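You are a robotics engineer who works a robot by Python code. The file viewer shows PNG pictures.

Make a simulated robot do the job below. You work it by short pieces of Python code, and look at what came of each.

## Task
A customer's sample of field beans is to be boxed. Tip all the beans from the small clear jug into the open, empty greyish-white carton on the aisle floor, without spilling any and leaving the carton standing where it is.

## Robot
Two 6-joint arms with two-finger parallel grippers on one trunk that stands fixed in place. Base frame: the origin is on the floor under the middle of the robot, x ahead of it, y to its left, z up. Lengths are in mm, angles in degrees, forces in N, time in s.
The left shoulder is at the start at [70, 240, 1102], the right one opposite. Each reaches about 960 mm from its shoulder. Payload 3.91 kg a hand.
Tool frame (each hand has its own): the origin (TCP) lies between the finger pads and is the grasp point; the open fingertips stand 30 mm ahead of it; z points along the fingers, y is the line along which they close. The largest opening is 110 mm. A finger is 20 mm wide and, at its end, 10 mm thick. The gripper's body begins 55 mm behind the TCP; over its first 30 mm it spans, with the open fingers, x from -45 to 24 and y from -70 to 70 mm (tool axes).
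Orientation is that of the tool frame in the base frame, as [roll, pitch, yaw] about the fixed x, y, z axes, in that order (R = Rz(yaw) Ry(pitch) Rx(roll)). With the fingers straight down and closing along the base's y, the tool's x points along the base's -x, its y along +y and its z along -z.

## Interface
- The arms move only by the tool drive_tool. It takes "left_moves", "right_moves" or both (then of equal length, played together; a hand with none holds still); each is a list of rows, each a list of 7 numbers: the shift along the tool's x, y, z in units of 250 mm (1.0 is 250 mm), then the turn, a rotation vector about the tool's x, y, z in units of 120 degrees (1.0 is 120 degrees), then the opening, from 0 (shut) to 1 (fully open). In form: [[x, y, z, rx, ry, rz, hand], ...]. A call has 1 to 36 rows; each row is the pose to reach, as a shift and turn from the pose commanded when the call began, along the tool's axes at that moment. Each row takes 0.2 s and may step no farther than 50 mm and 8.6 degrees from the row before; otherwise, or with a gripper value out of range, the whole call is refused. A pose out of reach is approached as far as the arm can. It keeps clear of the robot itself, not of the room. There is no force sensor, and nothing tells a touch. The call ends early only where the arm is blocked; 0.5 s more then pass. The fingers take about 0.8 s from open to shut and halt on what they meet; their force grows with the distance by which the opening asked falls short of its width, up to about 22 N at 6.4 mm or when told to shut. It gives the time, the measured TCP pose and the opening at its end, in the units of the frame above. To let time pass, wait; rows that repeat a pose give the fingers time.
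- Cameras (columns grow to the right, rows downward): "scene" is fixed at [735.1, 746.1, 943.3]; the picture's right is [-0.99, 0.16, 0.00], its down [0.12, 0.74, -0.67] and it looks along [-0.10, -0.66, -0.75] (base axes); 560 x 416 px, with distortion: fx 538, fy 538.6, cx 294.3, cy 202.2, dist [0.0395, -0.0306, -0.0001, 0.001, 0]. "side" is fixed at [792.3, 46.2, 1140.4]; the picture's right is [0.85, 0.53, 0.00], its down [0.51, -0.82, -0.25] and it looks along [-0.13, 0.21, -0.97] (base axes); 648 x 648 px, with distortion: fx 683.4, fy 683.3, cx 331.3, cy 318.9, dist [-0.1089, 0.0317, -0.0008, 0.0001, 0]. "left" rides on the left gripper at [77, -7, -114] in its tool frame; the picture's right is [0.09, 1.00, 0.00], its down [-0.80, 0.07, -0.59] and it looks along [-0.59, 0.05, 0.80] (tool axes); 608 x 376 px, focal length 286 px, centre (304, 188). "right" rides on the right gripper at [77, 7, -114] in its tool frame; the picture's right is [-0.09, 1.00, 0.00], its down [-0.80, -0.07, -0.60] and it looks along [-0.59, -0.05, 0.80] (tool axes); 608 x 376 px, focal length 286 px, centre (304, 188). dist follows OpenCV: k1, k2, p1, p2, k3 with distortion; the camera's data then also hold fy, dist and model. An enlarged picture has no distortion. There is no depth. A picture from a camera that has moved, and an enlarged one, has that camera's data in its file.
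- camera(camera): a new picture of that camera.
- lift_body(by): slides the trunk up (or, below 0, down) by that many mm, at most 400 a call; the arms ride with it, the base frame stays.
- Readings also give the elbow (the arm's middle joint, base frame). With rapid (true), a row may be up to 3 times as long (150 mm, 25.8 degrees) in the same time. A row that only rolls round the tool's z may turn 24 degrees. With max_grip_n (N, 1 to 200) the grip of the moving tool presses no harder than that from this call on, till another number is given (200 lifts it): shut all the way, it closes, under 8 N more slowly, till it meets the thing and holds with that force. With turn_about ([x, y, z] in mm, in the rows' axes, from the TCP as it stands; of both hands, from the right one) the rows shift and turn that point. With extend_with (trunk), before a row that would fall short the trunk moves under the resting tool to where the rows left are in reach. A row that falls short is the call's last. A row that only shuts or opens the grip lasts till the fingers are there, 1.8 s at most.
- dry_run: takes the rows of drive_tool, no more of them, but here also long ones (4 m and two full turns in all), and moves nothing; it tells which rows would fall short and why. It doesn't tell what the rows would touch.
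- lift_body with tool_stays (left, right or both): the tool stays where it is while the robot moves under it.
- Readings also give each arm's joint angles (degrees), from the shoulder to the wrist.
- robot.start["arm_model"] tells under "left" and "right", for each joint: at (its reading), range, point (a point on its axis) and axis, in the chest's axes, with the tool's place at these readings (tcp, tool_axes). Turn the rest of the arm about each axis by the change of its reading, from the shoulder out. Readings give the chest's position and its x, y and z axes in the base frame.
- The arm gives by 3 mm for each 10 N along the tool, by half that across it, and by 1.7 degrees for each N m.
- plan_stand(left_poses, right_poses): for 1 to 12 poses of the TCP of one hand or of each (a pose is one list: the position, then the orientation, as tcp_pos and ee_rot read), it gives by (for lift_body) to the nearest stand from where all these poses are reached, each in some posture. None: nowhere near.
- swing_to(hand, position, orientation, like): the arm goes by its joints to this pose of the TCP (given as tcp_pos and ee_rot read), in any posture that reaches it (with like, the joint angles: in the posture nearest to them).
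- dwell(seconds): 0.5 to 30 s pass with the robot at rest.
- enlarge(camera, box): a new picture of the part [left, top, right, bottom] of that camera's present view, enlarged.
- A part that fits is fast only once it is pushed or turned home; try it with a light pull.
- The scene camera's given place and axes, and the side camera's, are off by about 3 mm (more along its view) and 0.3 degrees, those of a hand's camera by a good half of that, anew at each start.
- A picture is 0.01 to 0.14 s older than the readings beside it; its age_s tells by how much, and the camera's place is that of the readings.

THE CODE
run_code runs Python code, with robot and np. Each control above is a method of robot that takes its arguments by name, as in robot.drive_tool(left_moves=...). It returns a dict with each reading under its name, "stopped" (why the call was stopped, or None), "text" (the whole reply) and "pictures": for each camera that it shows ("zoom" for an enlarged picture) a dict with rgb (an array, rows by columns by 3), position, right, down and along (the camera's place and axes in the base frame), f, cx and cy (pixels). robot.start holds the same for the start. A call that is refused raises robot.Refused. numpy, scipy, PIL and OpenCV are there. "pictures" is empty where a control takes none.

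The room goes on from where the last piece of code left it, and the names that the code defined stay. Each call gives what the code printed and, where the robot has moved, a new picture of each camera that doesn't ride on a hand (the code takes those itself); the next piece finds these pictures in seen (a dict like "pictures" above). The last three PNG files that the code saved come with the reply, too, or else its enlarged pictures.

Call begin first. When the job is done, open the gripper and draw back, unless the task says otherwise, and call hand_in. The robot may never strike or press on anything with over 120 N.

Request:
begin()

```text
The code runs in /workdir/runs/start0.
t: 0.0
left_tcp_pos: [378.2, 327.5, 441.0]
left_ee_rot: [-179.9, 0.0, 180.0]
left_grip_width: 110.1
left_joint angles: [-9.5, 11.9, 0.0, 91.3, 11.9, -81.7, 0.3]
left_elbow: [23.1, 323.5, 702.4]
right_tcp_pos: [597.0, -96.7, 491.0]
right_ee_rot: [179.9, 0.0, 179.9]
right_grip_width: 109.8
right_joint angles: [22.8, -13.6, 0.0, 60.0, -12.6, -83.5, 6.8]
right_elbow: [244.2, -143.1, 742.8]
trunk travel left (down, up): [-597.0, 343.0]
chest position: [2.4, 0.4, 1100.8]
chest axes: [[1.0, 0.0, -0.0022], [0.0, 1.0, -0.0008], [0.0022, 0.0008, 1.0]]
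at 0 s; pictures: scene, side
```

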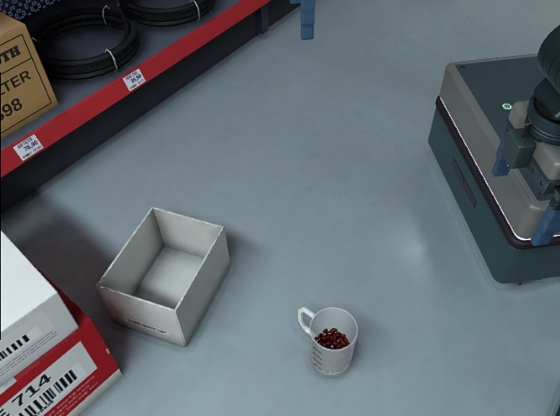

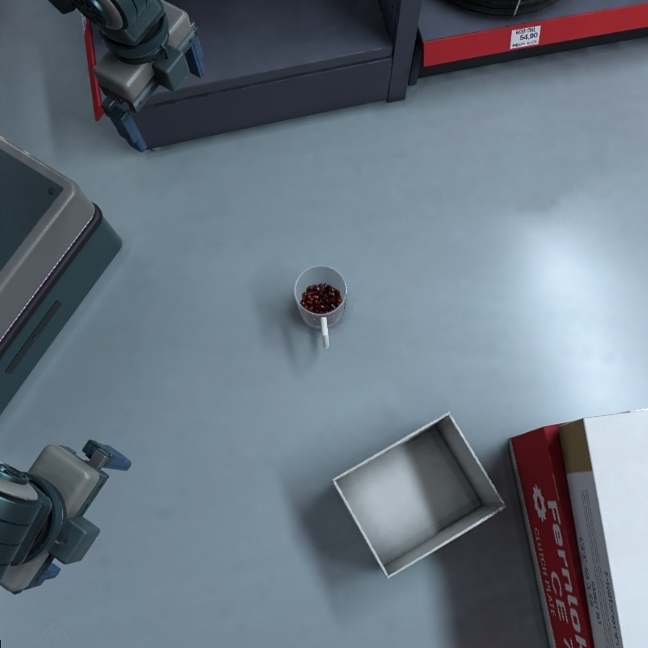

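```python
import json
for k,v in robot.start.items():
    if k not in('pictures','text'): print(k, v)
for k,p in robot.start['pictures'].items():
    print(k,{a:b for a,b in p.items() if a!='rgb'})
from PIL import Image
z1=robot.enlarge(camera='scene',box=[280,285,380,385])['pictures']['zoom']
z2=robot.enlarge(camera='side',box=[270,250,378,358])['pictures']['zoom']
for z in (z1,z2): print({a:b for a,b in z.items() if a!='rgb'}, z['rgb'].shape)
```

```text
stopped None
t 0.0
left_tcp_pos [378.2, 327.5, 441.0]
left_ee_rot [-179.9, 0.0, 180.0]
left_grip_width 110.1
left_joint angles [-9.5, 11.9, 0.0, 91.3, 11.9, -81.7, 0.3]
left_elbow [23.1, 323.5, 702.4]
right_tcp_pos [597.0, -96.7, 491.0]
right_ee_rot [179.9, 0.0, 179.9]
right_grip_width 109.8
right_joint angles [22.8, -13.6, 0.0, 60.0, -12.6, -83.5, 6.8]
right_elbow [244.2, -143.1, 742.8]
trunk travel left (down, up) [-597.0, 343.0]
chest position [2.4, 0.4, 1100.8]
chest axes [[1.0, 0.0, -0.0022], [0.0, 1.0, -0.0008], [0.0022, 0.0008, 1.0]]
arm_model {'left': {'at': [-9.54, 11.92, 0.0, 91.3, 11.88, -81.66, 0.29], 'range': [[-66.0, 170.0], [-23.0, 147.0], [0.0, 0.0], [2.0, 144.0], [-164.0, 164.0], [-115.0, 115.0], [-172.0, 172.0]], 'point': [[67.6, 164.9, 1.0], [67.6, 239.1, 1.0], [47.9, 264.6, -117.7], [21.7, 324.1, -397.9], [133.0, 327.7, -433.6], [375.4, 326.6, -468.2], [375.5, 326.6, -523.2]], 'axis': [[0.0, -1.0, -0.0008], [0.9865, 0.0001, -0.1635], [0.0, 0.0, 0.0], [-0.0338, -0.9783, -0.2046], [-0.9899, 0.0046, 0.1415], [-0.0047, -1.0, -0.0008], [-0.0036, -0.0008, 1.0]], 'slides': [False, False, False, False, False, False, False], 'tcp': [376.0, 326.8, -658.2], 'tool_axes': [[-1.0, -0.0003, -0.0036], [-0.0003, 1.0, 0.0008], [0.0036, 0.0008, -1.0]]}, 'right': {'at': [22.84, -13.64, 0.0, 59.99, -12.62, -83.51, 6.83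], 'range': [[-66.0, 170.0], [-23.0, 147.0], [0.0, 0.0], [2.0, 144.0], [-164.0, 164.0], [-115.0, 115.0], [-172.0, 172.0]], 'point': [[67.6, -166.7, 0.7], [67.6, -240.9, 0.6], [114.2, -211.8, -109.4], [241.4, -144.0, -358.4], [352.5, -126.3, -390.4], [594.1, -97.4, -417.2], [594.3, -97.3, -472.2]], 'axis': [[0.0, -1.0, -0.0008], [-0.9208, 0.0003, -0.3901], [0.0, 0.0, 0.0], [0.092, -0.9716, -0.2179], [0.9869, 0.118, -0.1096], [0.1186, -0.9929, -0.0007], [0.0033, 0.0011, -1.0]], 'slides': [False, False, False, False, False, False, False], 'tcp': [594.7, -97.2, -607.2], 'tool_axes': [[-1.0, 0.0003, -0.0033], [0.0003, 1.0, 0.0011], [0.0033, 0.0011, -1.0]]}}
scene {'position': array([735.1, 746.1, 943.3]), 'right': array([-0.9876,  0.157 ,  0.    ]), 'down': array([ 0.1171,  0.7368, -0.6659]), 'along': array([-0.1045, -0.6577, -0.746 ]), 'f': 538.0, 'cx': 294.3, 'cy': 202.2, 'fy': 538.6, 'dist': array([ 0.0395, -0.0306, -0.0001,  0.001 ,  0.    ]), 'model': 'radial', 'age_s': 0.039}
right {'position': array([520.3, -88.9, 604.5]), 'right': array([8.780e-02, 9.961e-01, 2.000e-04]), 'down': array([ 0.8017, -0.0707,  0.5936]), 'along': array([ 0.5913, -0.052 , -0.8048]), 'f': 286.4, 'cx': 304.0, 'cy': 188.0, 'age_s': 0.033}
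left {'position': array([300.9, 321. , 554.6]), 'right': array([-8.850e-02,  9.961e-01, -6.000e-04]), 'down': array([0.8013, 0.0715, 0.5939]), 'along': array([ 0.5916,  0.0521, -0.8046]), 'f': 286.4, 'cx': 304.0, 'cy': 188.0, 'age_s': 0.038}
side {'position': array([ 792.3,   46.2, 1140.4]), 'right': array([0.847 , 0.5316, 0.    ]), 'down': array([ 0.5144, -0.8196, -0.2524]), 'along': array([-0.1342,  0.2137, -0.9676]), 'f': 683.4, 'cx': 331.3, 'cy': 318.9, 'fy': 683.3, 'dist': array([-1.089e-01,  3.170e-02, -8.000e-04,  1.000e-04,  0.000e+00]), 'model': 'radial', 'age_s': 0.081}
{'position': array([735.1, 746.1, 943.3]), 'right': array([-0.9876,  0.157 ,  0.    ]), 'down': array([ 0.1171,  0.7368, -0.6659]), 'along': array([-0.1045, -0.6577, -0.746 ]), 'f': 2238.4, 'cx': 131.9, 'cy': -343.3, 'age_s': 0.039} (414, 560, 3)
{'position': array([ 792.3,   46.2, 1140.4]), 'right': array([0.847 , 0.5316, 0.    ]), 'down': array([ 0.5144, -0.8196, -0.2524]), 'along': array([-0.1342,  0.2137, -0.9676]), 'f': 4090.9, 'cx': 367.7, 'cy': 413.3, 'age_s': 0.081} (648, 648, 3)
at 0 s; pictures: 002_zoom.png, 003_zoom.png
```

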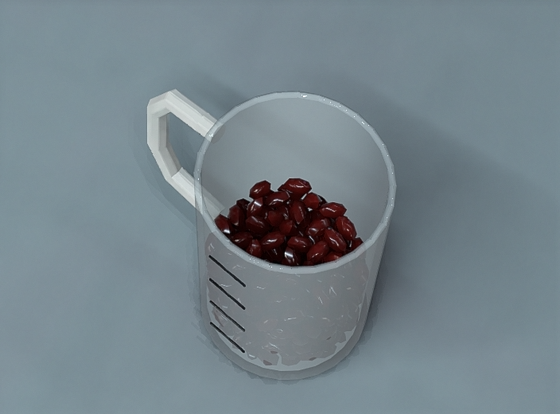

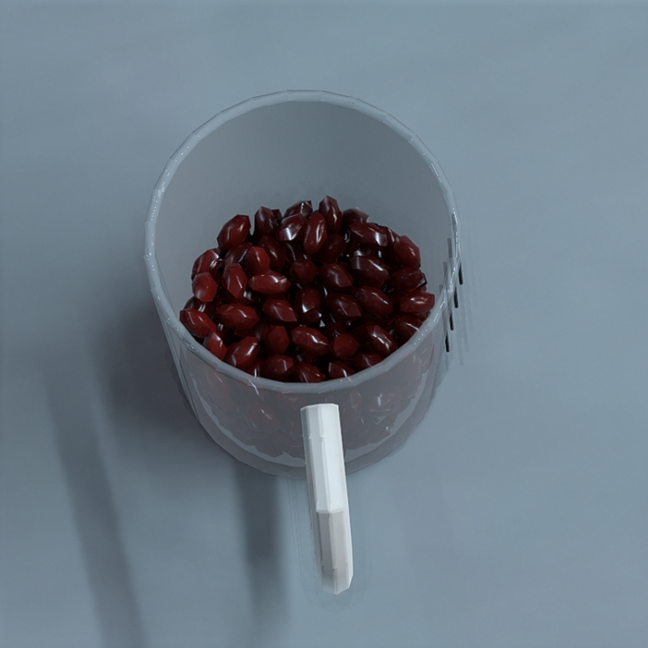

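```python
import cv2
from scipy.spatial.transform import Rotation as Rot
from scipy.optimize import least_squares
def ray(p,u,v):
    if 'dist' in p and p['dist'] is not None:
        K=np.array([[p['f'],0,p['cx']],[0,p.get('fy',p['f']),p['cy']],[0,0,1]])
        x,y=cv2.undistortPoints(np.array([[[u,v]]],float),K,np.array(p['dist']))[0,0]
    else:
        x,y=(u-p['cx'])/p['f'],(v-p['cy'])/p['f']
    d=np.array(p['along'])+x*np.array(p['right'])+y*np.array(p['down'])
    return np.array(p['position'],float),d/np.linalg.norm(d)
def onz(p,u,v,z):
    o,d=ray(p,u,v); return o+d*(z-o[2])/d[2]
def tri(*obs):
    A=np.zeros((3,3));b=np.zeros(3);rs=[]
    for p,u,v in obs:
        o,d=ray(p,u,v);M=np.eye(3)-np.outer(d,d);A+=M;b+=M@o;rs.append((o,M))
    X=np.linalg.solve(A,b)
    return X.round(1),[round(float(np.linalg.norm(M@(X-o))),1) for o,M in rs]
def proj(p,X):
    X=np.atleast_2d(np.array(X,float))-p['position']
    c=np.stack([X@p['right'],X@p['down'],X@p['along']],1)
    x,y=c[:,0]/c[:,2],c[:,1]/c[:,2]
    if 'dist' in p and p['dist'] is not None:
        k1,k2,p1,p2,k3=p['dist'];r2=x*x+y*y;s=1+k1*r2+k2*r2**2+k3*r2**3
        x,y=x*s+2*p1*x*y+p2*(r2+2*x*x),y*s+p1*(r2+2*y*y)+2*p2*x*y
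    return np.stack([x*p['f']+p['cx'],y*p.get('fy',p['f'])+p['cy']],1)
S=robot.start['pictures'];sc,sd=S['scene'],S['side']
# carton top corners
for a,b in [((152,208),(388,577)),((225,226),(333,480)),((176,310),(449,413)),((97,286),(505,507))]:
    print(tri((sc,*a),(sd,*b)))
print('carton bottom',onz(sc,186,346,0),onz(sc,112,318,0),onz(sc,230,262,0))
# rim fit
r1=[(303,93),(395,185),(296,271),(195,175),(215,122),(360,113),(370,245),(220,240)]
r2=[(302,91),(458,240),(305,392),(146,240),(190,135),(415,133),(416,345),(190,342)]
def fit(obs):
    def res(q):
        o=[]
        for p,pts in obs:
            for u,v in pts:
                X=onz(p,u,v,q[2]);o.append(np.hypot(X[0]-q[0],X[1]-q[1])-q[3])
        return o
    r=least_squares(res,[640,270,100,40]);return r.x.round(1),np.round(r.fun,1)
print(fit([(z1,r1),(z2,r2)]))
print('handle top outer',tri((z1,174,91),(z2,331,512)), 'root',tri((z1,214,122),(z2,321,406)))
print('bottom',onz(z1,285,380,0),onz(z2,305,476,0))
for c in('left','right'):
    Image.fromarray(S[c]['rgb']).save(c+'.png')
z3=robot.enlarge(camera='scene',box=[80,190,260,360])['pictures']['zoom']
Image.fromarray(z3['rgb']).save('z3.png')
```

```text
(array([914.3,  -8.4, 121.3]), [7.2, 7.2])
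(array([773.4,  66. , 125.5]), [9.0, 9.0])
(array([869. , 239.8, 126.5]), [7.9, 7.9])
(array([1008.5,  164.4,  121.8]), [7.7, 7.7])
carton bottom [862.68831263 242.16214822   0.        ] [1004.51222975  158.98699767    0.        ] [765.54577836  61.86637306   0.        ]
(array([602.8, 305.8, 106.7,  41.7]), array([ 1.4,  5.6, -1.3, -6.3, -3.5,  5.7,  3.7, -4.7, -3.6,  4.7,  3.9,
       -5.5, -6.2,  1.9,  6.1, -1.9]))
handle top outer (array([645.4, 249.7,  93.1]), [7.7, 7.7]) root (array([630.3, 271.2, 100. ]), [6.2, 6.2])
bottom [603.38565298 344.82592422   0.        ] [628.77945468 272.750265     0.        ]
at 0 s; pictures: left.png, right.png, z3.png
```

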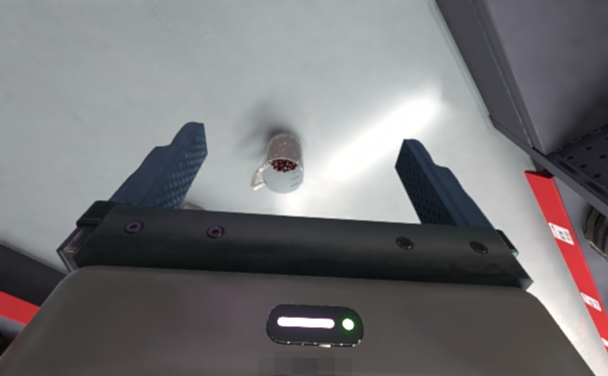

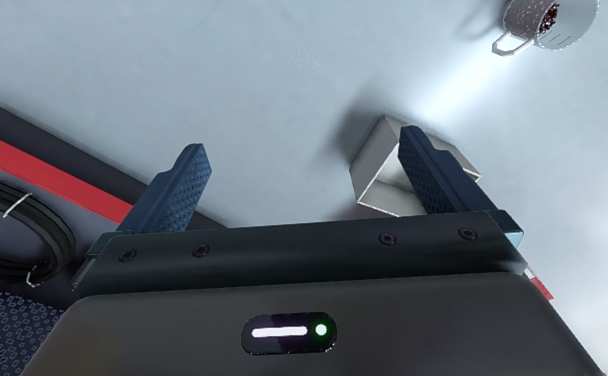

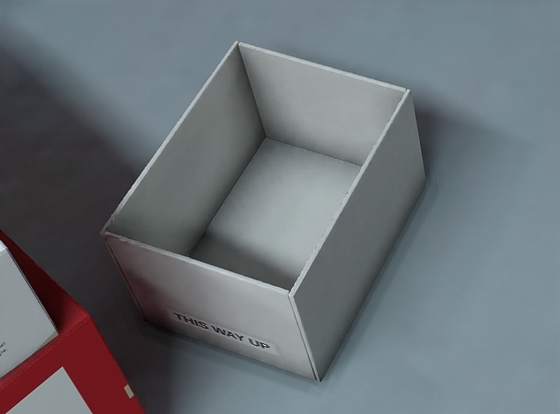

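```python
print('base corners floor', onz(sc,497,282,20),onz(sc,429,142,20), onz(sd,122,245,20))
print('base top corner',tri((sc,520,247),(sd,95,207)))
print('left shelf foot',onz(sd,150,150,0),onz(sd,405,100,0),onz(sd,647,38,0))
print('right shelf foot',onz(sc,0,218,0),onz(sc,150,115,0),onz(sc,295,10,0),onz(sc,307,39,0))
print('red box corner',tri((sc,90,320),(sd,510,438)),onz(sc,122,374,0))
print('white box corner',tri((sc,57,291),(sd,583,418)))
AM=robot.start['arm_model']
def fk(side,q,chest=(2.4,0.4,1100.8)):
    m=AM[side];T=np.eye(4);pts=[]
    for i in range(7):
        p=np.array(m['point'][i]);pts.append((T@np.r_[p,1])[:3])
        a=np.array(m['axis'][i])
        if np.linalg.norm(a)<.5: continue
        R=Rot.from_rotvec(a/np.linalg.norm(a)*np.radians(q[i]-m['at'][i])).as_matrix()
        M=np.eye(4);M[:3,:3]=R;M[:3,3]=p-R@p;T=T@M
    tcp=(T@np.r_[m['tcp'],1])[:3];Rt=T[:3,:3]@np.array(m['tool_axes']).T
    c=np.array(chest)
    return tcp+c,Rt,np.array(pts)+c
def ik(side,P,R,q0,cz):
    m=AM[side];idx=[0,1,3,4,5,6]
    lo=np.array([m['range'][i][0] for i in idx]);hi=np.array([m['range'][i][1] for i in idx])
    def f(x):
        q=np.zeros(7);q[idx]=x;p,Rt,_=fk(side,q,(2.4,.4,cz))
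        return np.r_[p-P,300*Rot.from_matrix(Rt@R.T).as_rotvec()]
    r=least_squares(f,np.clip(np.array(q0)[idx],lo+.1,hi-.1),bounds=(lo,hi))
    q=np.zeros(7);q[idx]=r.x
    return q,np.linalg.norm(r.fun)
def Rgrasp(yaw,al):
    y,a=np.radians([yaw,al]);z=np.array([np.cos(y)*np.cos(a),np.sin(y)*np.cos(a),-np.sin(a)]);yy=np.array([-np.sin(y),np.cos(y),0])
    return np.stack([np.cross(yy,z),yy,z],1)
np.set_printoptions(precision=1,suppress=True,linewidth=160)
for cz in (650,560,510):
  for yaw,al in ((-15,30),(-25,30),(-15,40),(-25,40)):
    R=Rgrasp(yaw,al)
    for back in (0,110):
        q,e=ik('left',np.array([603,306,65])-R[:,2]*(10+back),R,[0,10,0,70,0,0,0],cz)
        pts=fk('left',q,(2.4,.4,cz))[2]
        print(cz,yaw,al,back,q,round(e,1),'elbow',pts[3],'wrist',pts[5])
```

```text
base corners floor [235.34614058 209.60202742  20.        ] [ 234.94909012 -216.76421069   20.        ] [252.61759066 211.40792003  20.        ]
base top corner (array([237., 221., 151.]), [2.1, 2.1])
left shelf foot [173.24349854 394.26685476   0.        ] [523.89393106 737.9518071    0.        ] [ 862.62295701 1133.15078677    0.        ]
right shelf foot [1271.45552575 -143.08185224    0.        ] [ 943.07247877 -463.24693116    0.        ] [ 462.45636805 -955.92580923    0.        ] [ 452.93887066 -771.15560555    0.        ]
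red box corner (array([981.3, 253.2, 155.6]), [13.5, 13.5]) [978.74568115 278.87388045   0.        ]
white box corner (array([1003.3,  289.3,  299. ]), [5.8, 5.8])
650 -15 30 0 [ -0.7  12.9   0.   79.5  50.8 -25.1 -43.7] 0.0 elbow [ 86.1 331.7 251.4] wrist [435.7 350.8 165. ]
650 -15 30 110 [-15.5  21.6   0.   99.7  44.  -26.  -26.7] 0.0 elbow [-11.9 390.5 278.2] wrist [343.7 375.5 220. ]
650 -25 30 0 [  1.1  15.7   0.   76.5  67.3 -32.3 -61.7] 0.0 elbow [ 98.5 351.  257. ] wrist [446.  379.2 165. ]
650 -25 30 110 [-13.3  26.9   0.   95.3  67.9 -30.2 -49.1] 0.0 elbow [  6.1 425.4 290.7] wrist [359.7 419.5 220. ]
650 -15 40 0 [  1.2  12.8   0.   82.2  34.4 -37.  -28.4] 0.0 elbow [ 99.5 330.4 251.9] wrist [455.  345.6 193.6]
650 -15 40 110 [-11.6  21.8   0.  103.8  32.7 -42.4 -14.8] 0.0 elbow [ 14.  392.1 274.1] wrist [373.7 367.4 264.3]
650 -25 40 0 [  2.8  15.3   0.   79.6  48.3 -41.2 -44.5] 0.0 elbow [109.9 348.3 257.3] wrist [464.2 370.8 193.6]
650 -25 40 110 [ -9.8  26.9   0.   99.9  49.6 -43.4 -30.7] 0.0 elbow [ 28.4 425.3 287.4] wrist [387.8 406.3 264.3]
560 -15 30 0 [ -2.3  16.2   0.   95.1  36.9 -35.2 -24. ] 0.0 elbow [ 75.1 354.2 167. ] wrist [435.7 350.8 165.1]
560 -15 30 110 [-16.4  28.4   0.  113.4  33.5 -34.7  -7.1] 0.0 elbow [-11.8 434.8 209.4] wrist [343.7 375.4 220.1]
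560 -25 30 0 [ -0.8  19.6   0.   92.2  54.  -39.  -40.7] 0.0 elbow [ 85.5 377.2 174.7] wrist [446.  379.2 165. ]
560 -25 30 110 [-14.9  35.1   0.  108.8  56.5 -33.7 -26.5] 0.0 elbow [  3.6 475.3 231.7] wrist [359.7 419.4 220. ]
560 -15 40 0 [  0.7  15.8   0.   96.7  29.4 -48.8 -17.4] 0.0 elbow [ 95.5 351.7 167. ] wrist [455.  345.6 193.6]
560 -15 40 110 [-10.5  28.3   0.  116.1  31.1 -52.7  -3.3] 0.0 elbow [ 24.7 434.  202.4] wrist [373.7 367.4 264.3]
560 -25 40 0 [  2.   18.9   0.   94.2  42.4 -51.  -30.9] 0.0 elbow [104.1 372.8 174.3] wrist [464.2 370.7 193.6]
560 -25 40 110 [ -9.4  34.5   0.  112.   47.1 -50.3 -16.3] 0.0 elbow [ 35.5 472.2 224.7] wrist [387.8 406.3 264.3]
510 -15 30 0 [ -1.9  18.3   0.  102.3  33.3 -41.3 -16.7] 0.0 elbow [ 78.2 368.8 121.6] wrist [435.7 350.8 165.1]
510 -15 30 110 [-15.7  33.3   0.  120.   30.9 -39.8   1.8] 0.0 elbow [ -2.9 464.6 175.7] wrist [343.7 375.4 220.1]
510 -25 30 0 [ -0.5  22.1   0.   99.4  49.7 -43.5 -31.7] 0.0 elbow [ 87.3 394.  131.1] wrist [446.  379.2 165. ]
510 -25 30 110 [-14.9  40.8   0.  115.2  52.5 -35.7 -15.1] 0.0 elbow [ 10.4 507.9 206.3] wrist [359.7 419.4 220.1]
510 -15 40 0 [  1.7  17.8   0.  103.4  28.5 -55.4 -12.7] 0.0 elbow [102.2 365.2 121.6] wrist [455.  345.6 193.6]
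510 -15 40 110 [ -8.5  32.6   0.  121.8  32.  -58.4   2.7] 0.0 elbow [ 39.3 460.6 166.6] wrist [373.7 367.4 264.3]
510 -25 40 0 [  2.8  21.2   0.  100.8  41.  -56.5 -24.7] 0.0 elbow [109.5 388.2 130.5] wrist [464.2 370.7 193.6]
510 -25 40 110 [ -8.   39.6   0.  117.5  47.5 -53.8  -8.9] 0.0 elbow [ 46.7 501.2 195.7] wrist [387.8 406.3 264.3]
at 0 s; pictures: none, as the robot has not moved
```

```python
z4=robot.enlarge(camera='side',box=[0,0,260,260])['pictures']['zoom']
Image.fromarray(z4['rgb']).save('a.png')
ST=dict(robot.start)
def Rof(e): return Rot.from_euler('xyz',e,degrees=True).as_matrix()
def eul(R): return Rot.from_matrix(R).as_euler('xyz',degrees=True)
CMD={s:[np.array(ST[s+'_tcp_pos'],float),Rof(ST[s+'_ee_rot']),1.0] for s in('left','right')}
def show(r,sides=('left','right')):
    global ST
    ST=r
    print('t',r.get('t'),'stopped',r.get('stopped'),'chest',r.get('chest position'))
    for s in sides: print(s,r[s+'_tcp_pos'],r[s+'_ee_rot'],'w',r[s+'_grip_width'],'q',r[s+'_joint angles'],'elb',r[s+'_elbow'])
def rows_for(side,poses):
    P0,R0,_=CMD[side]
    return [list(map(float,np.r_[R0.T@(P-P0)/250,Rot.from_matrix(R0.T@R).as_rotvec(degrees=True)/120,g])) for P,R,g in poses]
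def lin(side,P,R=None,g=None,mm=30,deg=6,start=None,ease=True):
    P0,R0,g0=start if start is not None else CMD[side]
    P=np.array(P,float);R=R0 if R is None else R;g=g0 if g is None else g
    rv=Rot.from_matrix(R0.T@R).as_rotvec()
    n=max(np.linalg.norm(P-P0)/mm,np.degrees(np.linalg.norm(rv))/deg,1)
    n=int(np.ceil(n*(1.5 if ease else 1)))
    out=[]
    for i in range(1,n+1):
        s=i/n
        if ease: s=s*s*(3-2*s)
        out.append((P0+s*(P-P0),R0@Rot.from_rotvec(rv*s).as_matrix(),g))
    return out
def play(side,poses,**kw):
    for i in range(0,len(poses),36):
        ch=poses[i:i+36]
        r=robot.drive_tool(**{side+'_moves':rows_for(side,ch)},**kw)
        CMD[side]=list(ch[-1])
        err=np.linalg.norm(np.array(r[side+'_tcp_pos'])-ch[-1][0])
        if r['stopped'] or err>6:
            print('PROBLEM',err,r['text']);show(r,(side,))
            CMD[side]=[np.array(r[side+'_tcp_pos'],float),Rof(r[side+'_ee_rot']),ch[-1][2]]
            raise RuntimeError('stopped')
    show(r,(side,));return r
def pic(c,name=None):
    p=robot.camera(camera=c)['pictures'][c]
    if name: Image.fromarray(p['rgb']).save(name)
    return p
Rz=lambda a:Rot.from_euler('z',a,degrees=True).as_matrix()
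R0L=CMD['left'][1].copy()
play('left',lin('left',[378,327,520],Rz(90)@R0L,deg=8))
pa=pic('left','b.png')
play('left',lin('left',[378,327,520],Rz(150)@R0L,deg=8))
pb=pic('left','c.png')
```

```text
t 4.6 stopped None chest [2.3, 0.5, 1100.8]
left [378.0, 327.1, 520.5] [179.8, -0.1, -90.1] w 110.1 q [-10.7, 14.8, 0.0, 104.9, 14.5, -93.7, 93.7] elb [15.0, 346.6, 709.3]
t 7.5 stopped None chest [2.4, 0.4, 1100.8]
left [377.6, 326.5, 520.6] [179.9, 0.1, -30.0] w 110.1 q [-10.8, 14.6, 0.0, 104.9, 14.3, -93.6, 153.7] elb [15.9, 345.5, 709.2]
at 8 s; pictures: scene, side, a.png, b.png, c.png
```

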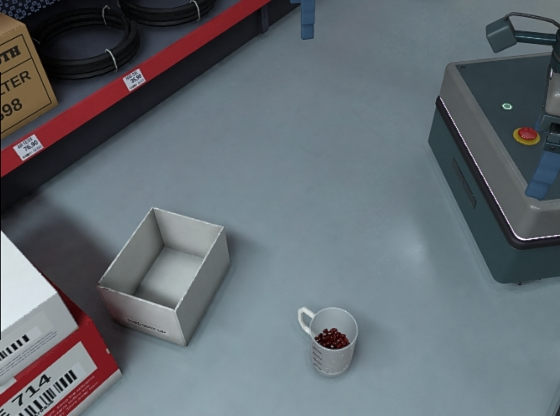

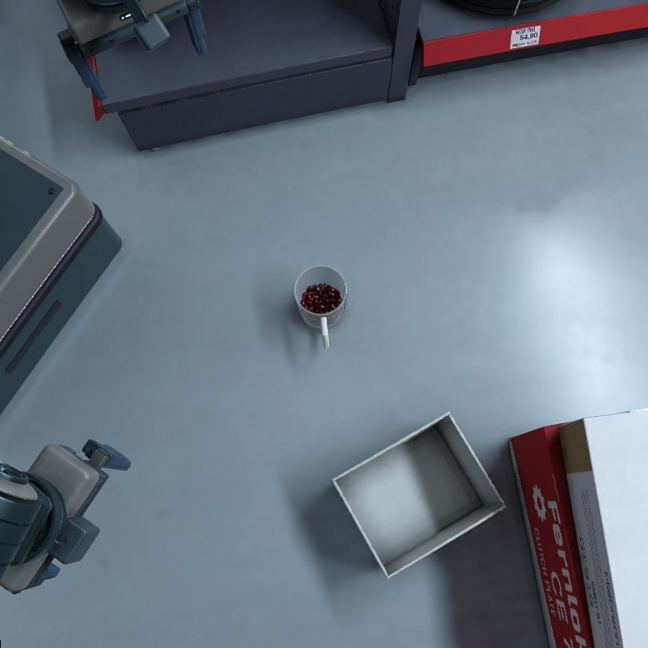

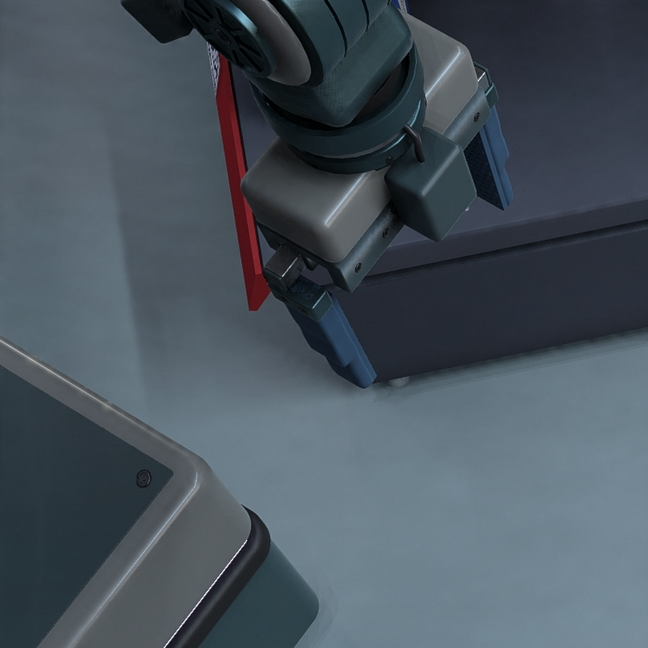

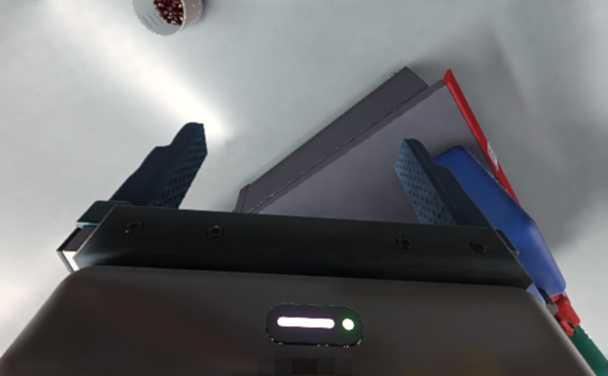

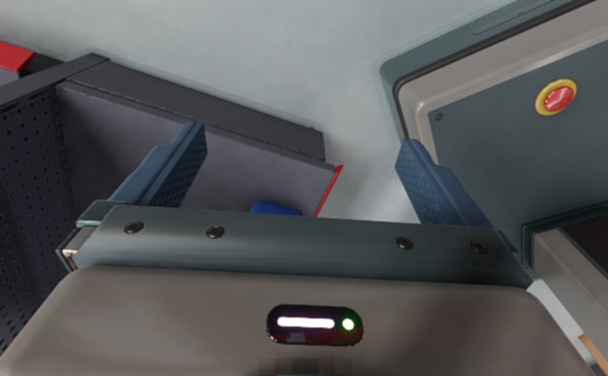

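```python
print('red corner top',tri((pa,449,69),(pb,342,165),(sd,103,113)))
print('deck corner',tri((pa,442,82),(pb,335,168),(sd,105,104)))
print('foot corner',tri((pa,406,66),(pb,323,131),(sd,138,151)))
print('upright foot',tri((pa,243,186),(pb,94,54),(sd,405,100)))
print('can',tri((pa,458,146),(pb,262,201)))
for z in (150,200,250,300,350): print(z,onz(pa,458,146,z),onz(pb,262,201,z),onz(pb,302,212,z),onz(pa,530,215,z))
print('red strip far',onz(pa,515,195,150),onz(pa,565,300,150))
print('estop',onz(pb,557,97,200), tri((pb,557,97),(seen['scene'],527,134)))
play('left',lin('left',[378,327,520],Rz(120)@R0L@Rot.from_euler('y',25,degrees=True).as_matrix(),deg=8))
pc=pic('left','c.png')
```

```text
red corner top (array([158.4, 348.1, 178.5]), [7.6, 0.2, 7.6])
deck corner (array([167.1, 360.1, 195.7]), [2.9, 1.1, 2.7])
foot corner (array([159.9, 377.7,  10.2]), [1.3, 1.2, 0.6])
upright foot (array([515.6, 759.7, -38.5]), [5.1, 3.7, 1.4])
can (array([1410.7, -487.9, 2156.5]), [28.8, 28.8])
150 [ 67.6 482.2 150. ] [127.2 542.  150. ] [ 61.7 476.5 150. ] [-167.7  638.8  150. ]
200 [100.2 458.1 200. ] [160.  516.3 200. ] [101.3 457.5 200. ] [-110.8  598.6  200. ]
250 [132.9 434.  250. ] [192.8 490.5 250. ] [140.9 438.5 250. ] [-54.  558.4 250. ]
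300 [165.5 409.9 300. ] [225.7 464.7 300. ] [180.5 419.5 300. ] [  2.9 518.2 300. ]
350 [198.1 385.8 350. ] [258.5 438.9 350. ] [220.  400.5 350. ] [ 59.7 478.  350. ]
red strip far [-103.2  586.4  150. ] [-461.2  954.5  150. ]
estop [148.    5.1 200. ] (array([188.3,  50.5, 268.2]), [5.6, 5.6])
t 9.6 stopped None chest [2.2, 0.8, 1100.8]
left [377.8, 327.7, 520.6] [179.9, -25.1, -60.0] w 110.1 q [-17.3, 26.7, 0.0, 103.3, 46.7, -70.6, 121.4] elb [-20.2, 422.7, 746.7]
at 10 s; pictures: scene, side, c.png
```

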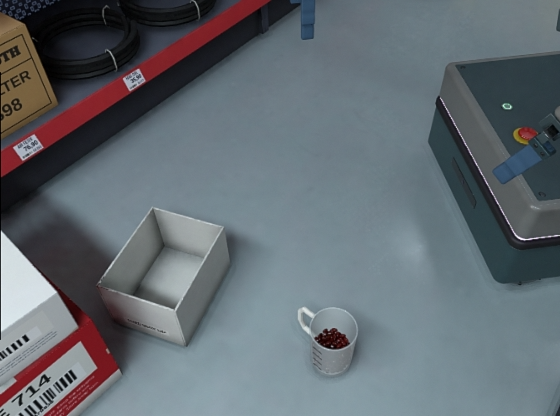

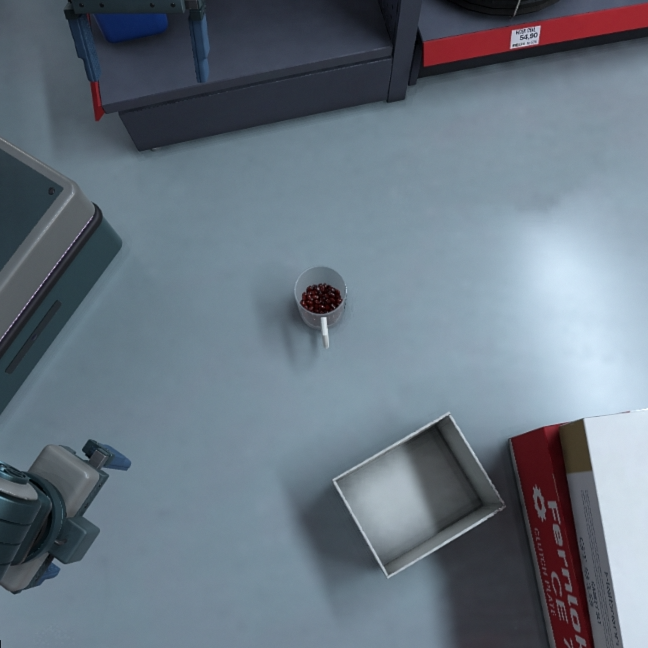

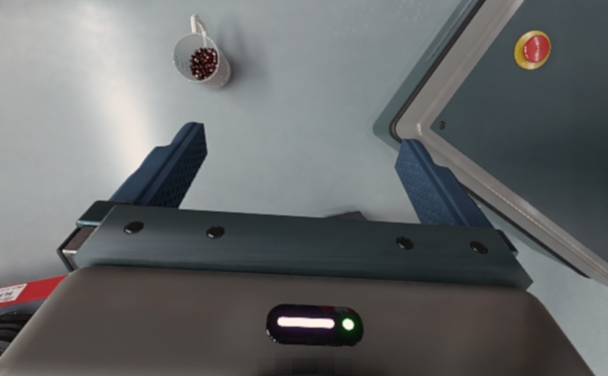

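```python
def dirv(a): return np.array([np.cos(np.radians(a)),np.sin(np.radians(a)),0.])
JC=np.array([603,306,0.]);JH=105;JR=40
for cz in (720,760,800):
  for yaw,al in ((-15,28),(-20,28)):
    R=Rgrasp(yaw,al);q=[0,10,0,70,60,-30,-60]
    for back,up in ((100,100),(100,0),(0,0),(0,160)):
        q,e=ik('left',JC+[0,0,70+up]-dirv(yaw)*(10+back),R,q,cz)
        pts=fk('left',q,(2.4,.4,cz))[2]
        print(cz,yaw,al,back,up,q,round(e,1),'elbow',pts[3],'wrist',pts[5])
def pourpose(th,p,psi,lip,al=28,zt=70,bk=10):
    # jug frame: x = approach direction h; pour azimuth psi in the jug frame, p in the world
    Rj=Rot.from_rotvec(dirv(p+90)*np.radians(th)).as_matrix()@Rz(p-psi)
    L=dirv(psi)*JR+[0,0,JH]
    O=np.array(lip)-Rj@L
    return O+Rj@np.array([-bk,0,zt]),Rj@Rgrasp(0,al),Rj,O
CC=np.array([891,116,0.])
for p,psi in ((-119,-70),(-119,-85),(-105,-75),(100,75),(90,80)):
  for cz in (560,):
    q=[20,0,0,60,60,-30,-60]
    for th in (0,20,40,60,80,100,120,135):
        lip=CC-dirv(p)*25+[0,0,np.interp(th,[0,60,90,135],[260,215,180,175])]
        P,R,_,_=pourpose(th,p,psi,lip)
        q,e=ik('left',P,R,q,cz);pts=fk('left',q,(2.4,.4,cz))[2]
        print(p,psi,cz,th,P,q,round(e,1),'elbow',pts[3],'wrist',pts[5])
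```

```text
] wrist [431.3 352.  159.2]
720 -15 28 0 160 [ -2.9  16.3   0.   94.8  39.1 -32.6 -26. ] 0.0 elbow [ 70.8 354.8 327.1] wrist [431.3 352.  319.2]
720 -20 28 100 100 [-14.9  23.1   0.   93.1  67.6 -23.8 -51.2] 0.0 elbow [ -6.6 400.7 351.4] wrist [342.  401.  259.2]
720 -20 28 100 0 [ -9.3  17.5   0.   72.6  97.5 -23.  -90. ] 0.0 elbow [ 27.7 362.9 331.8] wrist [342.  401.  159.1]
720 -20 28 0 0 [  3.8  12.2   0.   61.6  87.9 -24.  -86.1] 0.0 elbow [117.  326.6 322.7] wrist [435.9 366.8 159.2]
720 -20 28 0 160 [ -2.2  18.1   0.   93.4  48.7 -34.4 -35.1] 0.0 elbow [ 75.5 367.3 331. ] wrist [436.  366.8 319.2]
760 -15 28 100 100 [-14.2  18.1   0.   87.7  66.8 -18.7 -54.4] 0.0 elbow [ -5.5 367.1 378.3] wrist [334.7 377.9 259.2]
760 -15 28 100 0 [  -7.3   13.7    0.    64.9  110.8  -19.2 -105.7] 0.0 elbow [ 40.3 337.1 363.5] wrist [334.7 377.9 159.1]
760 -15 28 0 0 [   6.5    9.9    0.    51.6  105.2  -19.5 -104.7] 0.0 elbow [136.1 310.6 362.2] wrist [431.3 352.  159.1]
760 -15 28 0 160 [ -2.5  14.7   0.   88.2  44.8 -28.1 -34.4] 0.0 elbow [ 73.6 344.  364.1] wrist [431.3 352.  319.2]
760 -20 28 100 100 [-13.1  20.6   0.   85.6  78.5 -22.7 -65.8] 0.0 elbow [  3.6 384.1 382.7] wrist [342.  401.  259.2]
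760 -20 28 100 0 [  -5.8   15.7    0.    62.4  110.5  -25.  -106.4] 0.0 elbow [ 51.1 350.8 366.4] wrist [341.9 401.  159.1]
760 -20 28 0 0 [   7.6   11.1    0.    49.7  104.3  -24.9 -105.6] 0.0 elbow [143.8 318.8 365.1] wrist [435.9 366.8 159.1]
760 -20 28 0 160 [ -1.8  16.4   0.   86.9  54.6 -30.7 -44.2] 0.0 elbow [ 78.8 355.5 367.4] wrist [436.  366.8 319.2]
800 -15 28 100 100 [-12.   16.2   0.   79.4  83.3 -17.5 -73.9] 0.0 elbow [  8.8 353.9 411.6] wrist [334.7 377.9 259.2]
800 -15 28 100 0 [  -2.8   12.4    0.    52.8  126.6  -23.1 -124.4] 0.0 elbow [ 71.1 327.6 400.1] wrist [334.6 377.9 159.1]
800 -15 28 0 0 [  12.3    9.     0.    35.9  126.6  -24.  -129.1] 0.0 elbow [176.6 304.1 410. ] wrist [431.2 352.  159.1]
800 -15 28 0 160 [ -1.5  13.3   0.   80.9  53.3 -24.  -45.4] 0.0 elbow [ 80.7 334.3 401.8] wrist [431.3 352.  319.2]
800 -20 28 100 100 [-10.7  18.4   0.   77.2  91.  -22.6 -81.8] 0.0 elbow [ 18.4 369.5 415.1] wrist [342.  401.  259.2]
800 -20 28 100 0 [  -1.    14.2    0.    49.8  122.6  -28.7 -122.2] 0.0 elbow [ 83.7 340.2 403.3] wrist [341.9 401.  159.1]
800 -20 28 0 0 [  13.9   10.1    0.    33.   121.8  -29.1 -127. ] 0.0 elbow [187.1 311.7 414.3] wrist [435.9 366.8 159.1]
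800 -20 28 0 160 [ -0.7  14.9   0.   79.5  62.8 -27.5 -55.3] 0.0 elbow [ 86.3 344.9 404.7] wrist [436.  366.8 319.2]
-119 -70 560 0 [916.  180.4 225. ] [ 68.5   4.9   0.    6.   68.  -50.8 -87.6] 7.2 elbow [457.7 274.4 430.8] wrist [798.3 305.2 316.3]
-119 -70 560 20 [920.5 188.6 227. ] [ 60.8   3.5   0.   24.4  49.8 -47.3 -84.7] 0.0 elbow [437.3 264.8 379.5] wrist [794.  285.5 330.4]
-119 -70 560 40 [921.9 191.2 231.1] [ 54.8   1.3   0.   37.3  32.1 -43.  -85.1] 0.0 elbow [417.1 249.1 342.1] wrist [777.6 256.  336.3]
-119 -70 560 60 [920.1 187.9 235.1] [ 50.2  -1.5   0.   45.1  14.9 -36.7 -87.8] 0.0 elbow [398.4 229.  315. ] wrist [758.7 221.9 329.4]
-119 -70 560 80 [915.3 179.2 228.3] [ 46.2  -4.5   0.   47.8  -3.7 -26.5 -89.6] 0.0 elbow [379.6 207.6 293.5] wrist [739.6 187.5 300.4]
-119 -70 560 100 [908.  166.  227.7] [ 43.2  -7.2   0.   48.1 -33.1 -15.9 -79.9] 0.0 elbow [363.6 188.7 278.7] wrist [722.7 156.9 268.8]
-119 -70 560 120 [899.1 149.9 231.8] [  41.4   -9.     0.    45.9 -100.3  -11.2  -31.6] 0.0 elbow [353.3 175.4 271. ] wrist [709.8 133.7 236.8]
-119 -70 560 135 [892.  137.2 230.5] [  41.2   -9.7    0.    41.3 -146.7  -18.     1.5] 0.0 elbow [352.  170.7 270.8] wrist [703.9 123.  207.9]
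-119 -85 560 0 [914.2 178.4 225. ] [ 54.6   2.6   0.   34.3  50.3 -43.8 -58.4] 0.0 elbow [415.8 258.2 340.6] wrist [775.2 272.3 314.2]
-119 -85 560 20 [918.8 186.8 226.1] [ 51.6   1.1   0.   40.3  36.9 -37.8 -64.5] 0.0 elbow [404.  247.6 322.6] wrist [764.5 253.1 314.9]
-119 -85 560 40 [920.5 189.8 229.5] [ 48.6  -0.8   0.   44.7  23.5 -30.3 -71. ] 0.0 elbow [391.4 234.1 305.7] wrist [752.  230.5 307.2]
-119 -85 560 60 [919.  187.1 232.9] [ 45.9  -2.8   0.   47.    9.8 -21.  -77.1] 0.0 elbow [378.5 219.7 291. ] wrist [738.9 207.  290.2]
-119 -85 560 80 [914.6 179.  225.8] [ 43.8  -4.6   0.   45.2 -11.9  -8.4 -74.7] 0.0 elbow [367.9 206.9 280.5] wrist [727.  185.5 255.7]
-119 -85 560 100 [907.7 166.6 225.2] [  42.7   -5.9    0.    42.    31.1    6.6 -136.4] 0.0 elbow [361.9 197.6 275.5] wrist [717.7 168.7 224.1]
-119 -85 560 120 [899.2 151.3 229.6] [  42.7   -6.6    0.    37.5    4.5   19.3 -128.3] 0.0 elbow [361.7 192.6 276.1] wrist [712.  158.5 197.6]
-119 -85 560 135 [892.4 139.1 228.6] [  44.1   -6.6    0.    31.5   -3.9   30.2 -133.8] 0.0 elbow [368.2 192.5 282.9] wrist [710.6 156.  176. ]
-105 -75 560 0 [899.2 183.8 225. ] [ 49.1   2.4   0.   44.7  43.3 -44.2 -48.7] 0.0 elbow [393.5 256.5 308.9] wrist [753.9 267.7 314.2]
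-105 -75 560 20 [901.6 192.9 226.7] [ 47.8   0.4   0.   49.   24.6 -42.3 -51.3] 0.0 elbow [387.9 242.8 301.4] wrist [747.7 244.8 325.4]
-105 -75 560 40 [902.4 195.9 230.6] [ 46.3  -2.2   0.   52.    5.5 -39.3 -54.1] 0.0 elbow [380.7 223.8 293.3] wrist [739.7 214.6 326.8]
-105 -75 560 60 [901.5 192.5 234.4] [ 44.7  -5.3   0.   53.2 -15.1 -34.5 -55.6] 0.0 elbow [372.  202.1 285.5] wrist [730.6 180.8 316.6]
-105 -75 560 80 [899.  183.1 227.5] [ 43.1  -8.1   0.   50.7 -41.8 -27.4 -50. ] 0.0 elbow [362.8 181.9 279.1] wrist [721.7 147.4 285.8]
-105 -75 560 100 [895.1 168.8 226.9] [ 42.4 -10.4   0.   46.5 -78.  -23.8 -33.9] 0.0 elbow [357.2 165.9 277.1] wrist [713.9 118.6 254.2]
-105 -75 560 120 [890.5 151.4 231. ] [  42.6  -11.8    0.    40.9 -115.1  -26.5  -15.9] 0.0 elbow [356.8 156.  279.5] wrist [708.4  97.7 224. ]
-105 -75 560 135 [886.8 137.5 229.9] [  43.8  -12.1    0.    34.2 -137.7  -32.7   -7. ] 0.0 elbow [362.5 153.7 286.2] wrist [706.   88.8 197.4]
100 75 560 0 [893.2  47.8 225. ] [ 57.9 -20.6   0.   23.7 -68.  -46.7  71.1] 0.0 elbow [406.2  95.5 374.6] wrist [741.3 -23.3 314.3]
100 75 560 20 [894.9  38.5 226.7] [ 53.2 -19.5   0.   34.8 -50.7 -41.8  70.5] 0.0 elbow [392.1 102.7 346.4] wrist [737.2   0.1 325.5]
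100 75 560 40 [895.4  35.4 230.6] [ 49.6 -17.6   0.   42.6 -32.4 -36.7  70.7] 0.0 elbow [381.1 115.4 323.8] wrist [731.7  30.9 326.9]
100 75 560 60 [894.8  38.9 234.4] [ 46.5 -15.1   0.   47.6 -12.5 -30.8  70.6] 0.0 elbow [371.6 132.7 303.9] wrist [725.6  65.4 316.7]
100 75 560 80 [893.1  48.5 227.5] [ 43.9 -12.2   0.   48.3  12.4 -22.4  65.8] 0.0 elbow [363.  153.2 286.9] wrist [719.6  99.5 285.9]
100 75 560 100 [890.5  63.  226.9] [ 42.2  -9.5   0.   47.1  52.7 -16.1  45.3] 0.0 elbow [357.  171.9 275.5] wrist [714.4 128.9 254.3]
100 75 560 120 [887.4  80.8 231. ] [ 41.5  -7.5   0.   43.9 105.7 -17.2  11.6] 0.0 elbow [354.8 186.  270.3] wrist [710.7 150.2 224.1]
100 75 560 135 [884.9  95.  229.9] [ 42.   -6.6   0.   38.9 136.2 -23.8  -4.8] 0.0 elbow [357.8 192.8 272.2] wrist [709.1 159.3 197.5]
90 80 560 0 [881.2  49.3 225. ] [ 46.6 -19.    0.   45.6 -46.5 -38.9  38.7] 0.0 elbow [365.9 106.5 309.6] wrist [716.   20.  314.3]
90 80 560 20 [881.2  39.8 226.4] [ 45.5 -17.4   0.   49.3 -26.9 -37.   39.8] 0.0 elbow [363.7 117.5 301.5] wrist [716.   42.9 320.3]
90 80 560 40 [881.2  36.5 230. ] [ 44.3 -15.    0.   51.7  -6.5 -34.4  40.8] 0.0 elbow [361.6 133.4 292.3] wrist [716.   71.5 317.2]
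90 80 560 60 [881.2  39.8 233.6] [ 43.2 -12.3   0.   52.5  15.7 -30.8  40. ] 0.0 elbow [359.4 152.5 283.3] wrist [716.  102.5 303.6]
90 80 560 80 [881.2  49.3 226.7] [ 42.3  -9.4   0.   49.6  44.8 -25.8  32. ] 0.0 elbow [357.7 172.7 276. ] wrist [716.  132.1 271. ]
90 80 560 100 [881.2  63.8 226.1] [ 42.1  -7.    0.   45.3  80.1 -24.4  16.9] 0.0 elbow [358.5 189.5 273.3] wrist [716.  156.8 239.3]
90 80 560 120 [881.2  81.6 230.3] [ 42.7  -5.4   0.   39.9 113.  -28.    3.7] 0.0 elbow [362.2 200.8 275.4] wrist [716.  173.5 210.9]
90 80 560 135 [881.2  95.8 229.3] [ 44.1  -4.8   0.   33.6 133.7 -33.7  -2.6] 0.0 elbow [369.1 205.4 282. ] wrist [716.  179.5 186.8]
at 10 s; pictures: none, as the robot has not moved
```

```python
def chk(side,poses,cz=None,every=3,q=None):
    cz=cz or ST['chest position'][2];q=q if q is not None else ST[side+'_joint angles']
    for i,(P,R,g) in enumerate(poses):
        q,e=ik(side,P,R,q,cz)
        if i%every==0 or i==len(poses)-1 or e>1:
            pts=fk(side,q,(2.4,.4,cz))[2];print(i,P,q,round(e,1),'elb',pts[3],'wr',pts[5])
    return q
play('left',lin('left',[400,310,540],R0L,deg=8))
pl=lin('left',[560,290,620],Rgrasp(-10,65))
chk('left',pl)
pr=lin('right',[740,-150,760],Rgrasp(40,50))
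chk('right',pr)
play('left',pl);play('right',pr)
```

```text
t 14.5 stopped None chest [2.5, 0.3, 1100.8]
left [399.2, 309.8, 541.3] [-179.9, 0.1, 179.8] w 110.1 q [-7.3, 12.0, 0.0, 105.7, 12.2, -97.9, 3.1] elb [36.3, 322.7, 701.4]
0 [405.5 309.3 542.7] [ -6.7  12.    0.  105.   12.3 -97.2   2.8] 0.0 elb [ 43.8 325.3 701.3] wr [402.7 309.8 732.7]
3 [466.7 301.7 573.4] [ -1.9  11.3   0.  104.9  12.5 -92.4  -1. ] 0.0 elb [ 77.5 320.5 699.5] wr [432.7 306.  760.2]
6 [539.8 292.5 609.9] [  4.1  10.6   0.  102.7  13.7 -85.   -6. ] 0.0 elb [119.8 315.  701.5] wr [470.1 304.  786.3]
8 [560. 290. 620.] [  5.8  10.4   0.  101.7  14.2 -82.7  -7.5] 0.0 elb [131.7 313.6 702.9] wr [481.  303.9 792.2]
0 [598.6 -97.3 494. ] [ 22.9 -13.5   0.   60.  -12.3 -83.3   6.4] 0.0 elb [ 244.4 -144.4  742.5] wr [597.2 -98.1 684. ]
3 [ 619.3 -105.   533. ] [ 22.4 -12.9   0.   67.2  -9.9 -84.2  -1. ] 0.0 elb [ 241.6 -148.8  740. ] wr [ 600.  -113.5  721.9]
6 [ 655.2 -118.4  600.4] [ 23.5 -10.8   0.   75.9  -3.  -84.8 -12.7] 0.0 elb [ 249.8 -163.7  740.5] wr [ 607.4 -143.8  782.5]
9 [ 694.8 -133.1  674.9] [ 27.   -7.    0.   81.2   7.9 -84.7 -23.9] 0.0 elb [ 273.4 -190.7  748.4] wr [ 621.1 -181.7  843.2]
12 [ 726.8 -145.1  735.2] [ 31.2  -3.1   0.   82.2  18.5 -83.7 -32.2] 0.0 elb [ 300.  -218.2  762.2] wr [ 637.9 -214.6  888. ]
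15 [ 740. -150.  760.] [ 33.3  -1.4   0.   81.8  23.1 -83.1 -35.7] 0.0 elb [ 312.2 -230.1  770.2] wr [ 646.4 -228.5  905.6]
t 16.8 stopped None chest [2.9, 0.3, 1100.8]
left [560.1, 290.1, 620.9] [-179.9, 24.7, 169.9] w 110.1 q [5.8, 10.3, 0.0, 102.5, 14.1, -83.3, -7.5] elb [133.6, 315.0, 701.6]
t 21.1 stopped None chest [3.6, 0.9, 1101.3]
right [738.6, -149.7, 760.7] [-179.9, 39.9, -139.7] w 109.8 q [33.2, -1.5, 0.0, 82.7, 22.9, -83.6, -35.7] elb [311.3, -229.8, 770.1]
at 21 s; pictures: scene, side
```

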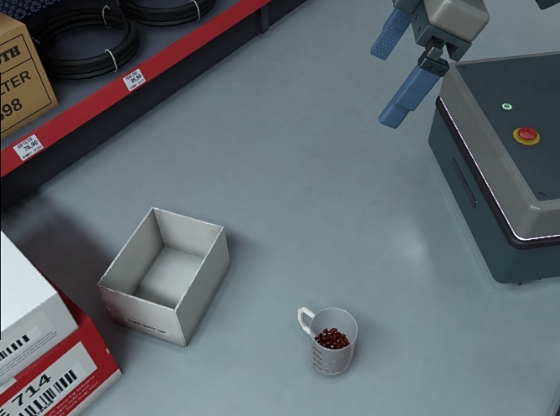

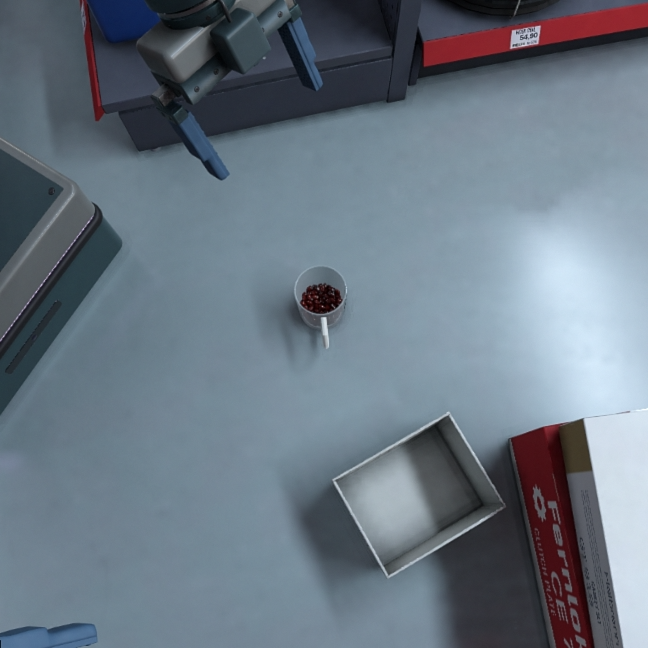

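```python
def sync(r):
    for s in('left','right'):
        CMD[s]=[np.array(r[s+'_tcp_pos'],float),Rof(r[s+'_ee_rot']),CMD[s][2]]
r=robot.lift_body(by=-320);show(r);sync(r)
play('left',lin('left',[560,300,300],Rgrasp(-10,90)))
L1=pic('left','a.png');R1=pic('right','b.png')
```

```text
t 25.6 stopped None chest [2.6, 1.2, 782.0]
left [560.5, 289.4, 300.8] [-179.9, 24.7, 169.9] w 110.1 q [5.8, 10.3, 0.0, 102.5, 14.1, -83.3, -7.5] elb [128.9, 316.0, 382.9]
right [740.0, -148.5, 441.3] [-179.9, 39.9, -139.7] w 109.8 q [33.3, -1.5, 0.0, 82.7, 23.0, -83.7, -35.6] elb [312.1, -229.5, 449.5]
t 27.4 stopped None chest [2.7, 1.2, 782.0]
left [557.2, 299.1, 299.5] [179.9, 0.5, 170.1] w 110.1 q [16.8, 8.1, 0.0, 91.3, 8.1, -107.5, -9.7] elb [205.9, 297.4, 400.9]
at 27 s; pictures: scene, side, a.png, b.png
```

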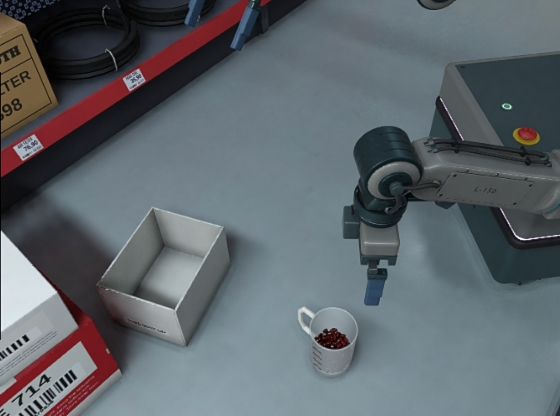

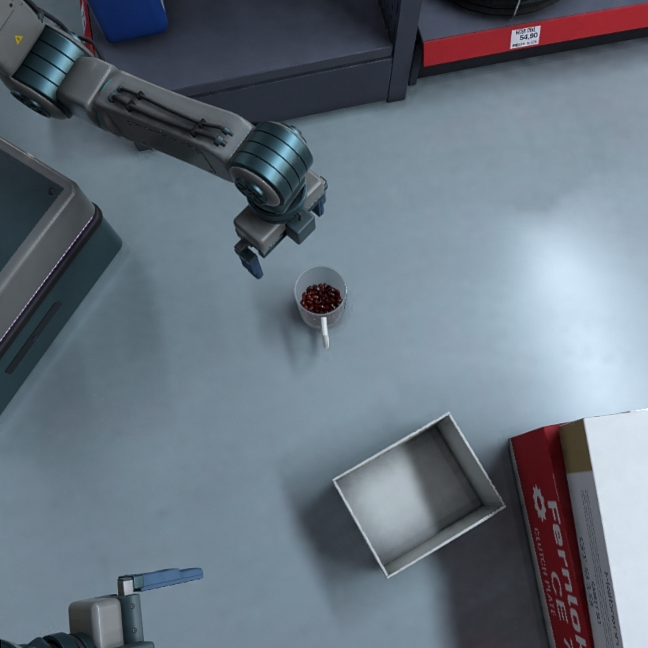

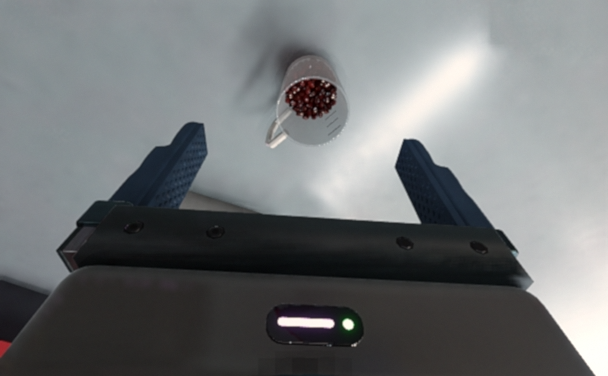

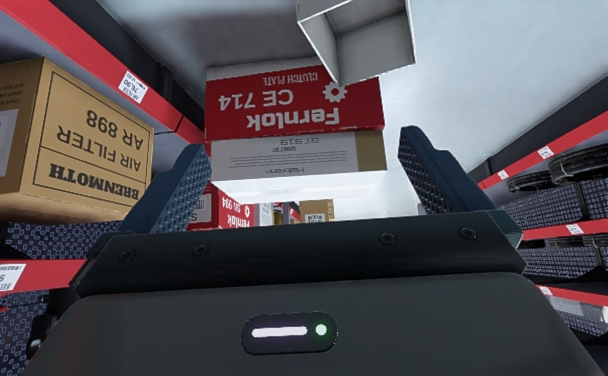

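```python
def zoom(c,box,name=None):
    p=robot.enlarge(camera=c,box=[int(b) for b in box])['pictures']['zoom']
    if name: Image.fromarray(p['rgb']).save(name)
    return p
r=robot.dwell(seconds=0.5);show(r,('left',))
ZA=zoom('left',[230,45,400,155],'a.png')
play('right',lin('right',[760,-110,420],Rgrasp(55,80)))
robot.dwell(seconds=0.5)
R2=pic('right','c.png')
pl=lin('left',[510,335,170],Rgrasp(-17,55));chk('left',pl)
play('left',pl)
robot.dwell(seconds=0.5)
L2=pic('left','b.png')
print(proj(L2,[603,306,50]))
```

```text
t 27.9 stopped None chest [2.7, 1.1, 782.0]
left [557.2, 299.1, 299.4] [179.9, 0.5, 170.1] w 110.1 q [16.8, 8.1, 0.0, 91.2, 8.0, -107.5, -9.7] elb [207.2, 298.5, 400.0]
t 30.0 stopped None chest [2.9, 1.4, 782.0]
right [759.0, -112.7, 420.1] [-179.9, 10.0, -125.1] w 109.8 q [48.9, -9.3, 0.0, 56.8, 1.3, -99.1, -48.0] elb [389.5, -177.7, 530.5]
0 [558.3 301.2 295.5] [  16.3    8.4    0.    90.4    8.7 -105.7  -10.1] 0.0 elb [204.2 299.6 399.8] wr [554.5 302.1 485.5]
3 [539.1 314.6 245.8] [  6.3  12.3   0.   93.5  16.  -85.7 -11.9] 0.0 elb [134.8 327.3 387.3] wr [492.9 326.9 429.7]
6 [516.3 330.6 186.4] [ -3.7  16.1   0.   90.5  25.9 -57.7 -19. ] 0.0 elb [ 65.2 353.4 388.7] wr [423.7 358.1 350. ]
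8 [510. 335. 170.] [ -5.8  16.7   0.   88.3  29.9 -49.7 -23. ] 0.0 elb [ 51.2 357.9 390.5] wr [405.8 366.8 325.7]
t 32.8 stopped None chest [2.5, 1.6, 782.0]
left [508.5, 334.7, 169.2] [179.5, 35.1, 163.1] w 110.1 q [-6.2, 16.8, 0.0, 89.1, 29.1, -49.5, -22.3] elb [50.0, 356.1, 391.5]
[[301.7  95.9]]
at 33 s; pictures: scene, side, a.png, c.png, b.png
```

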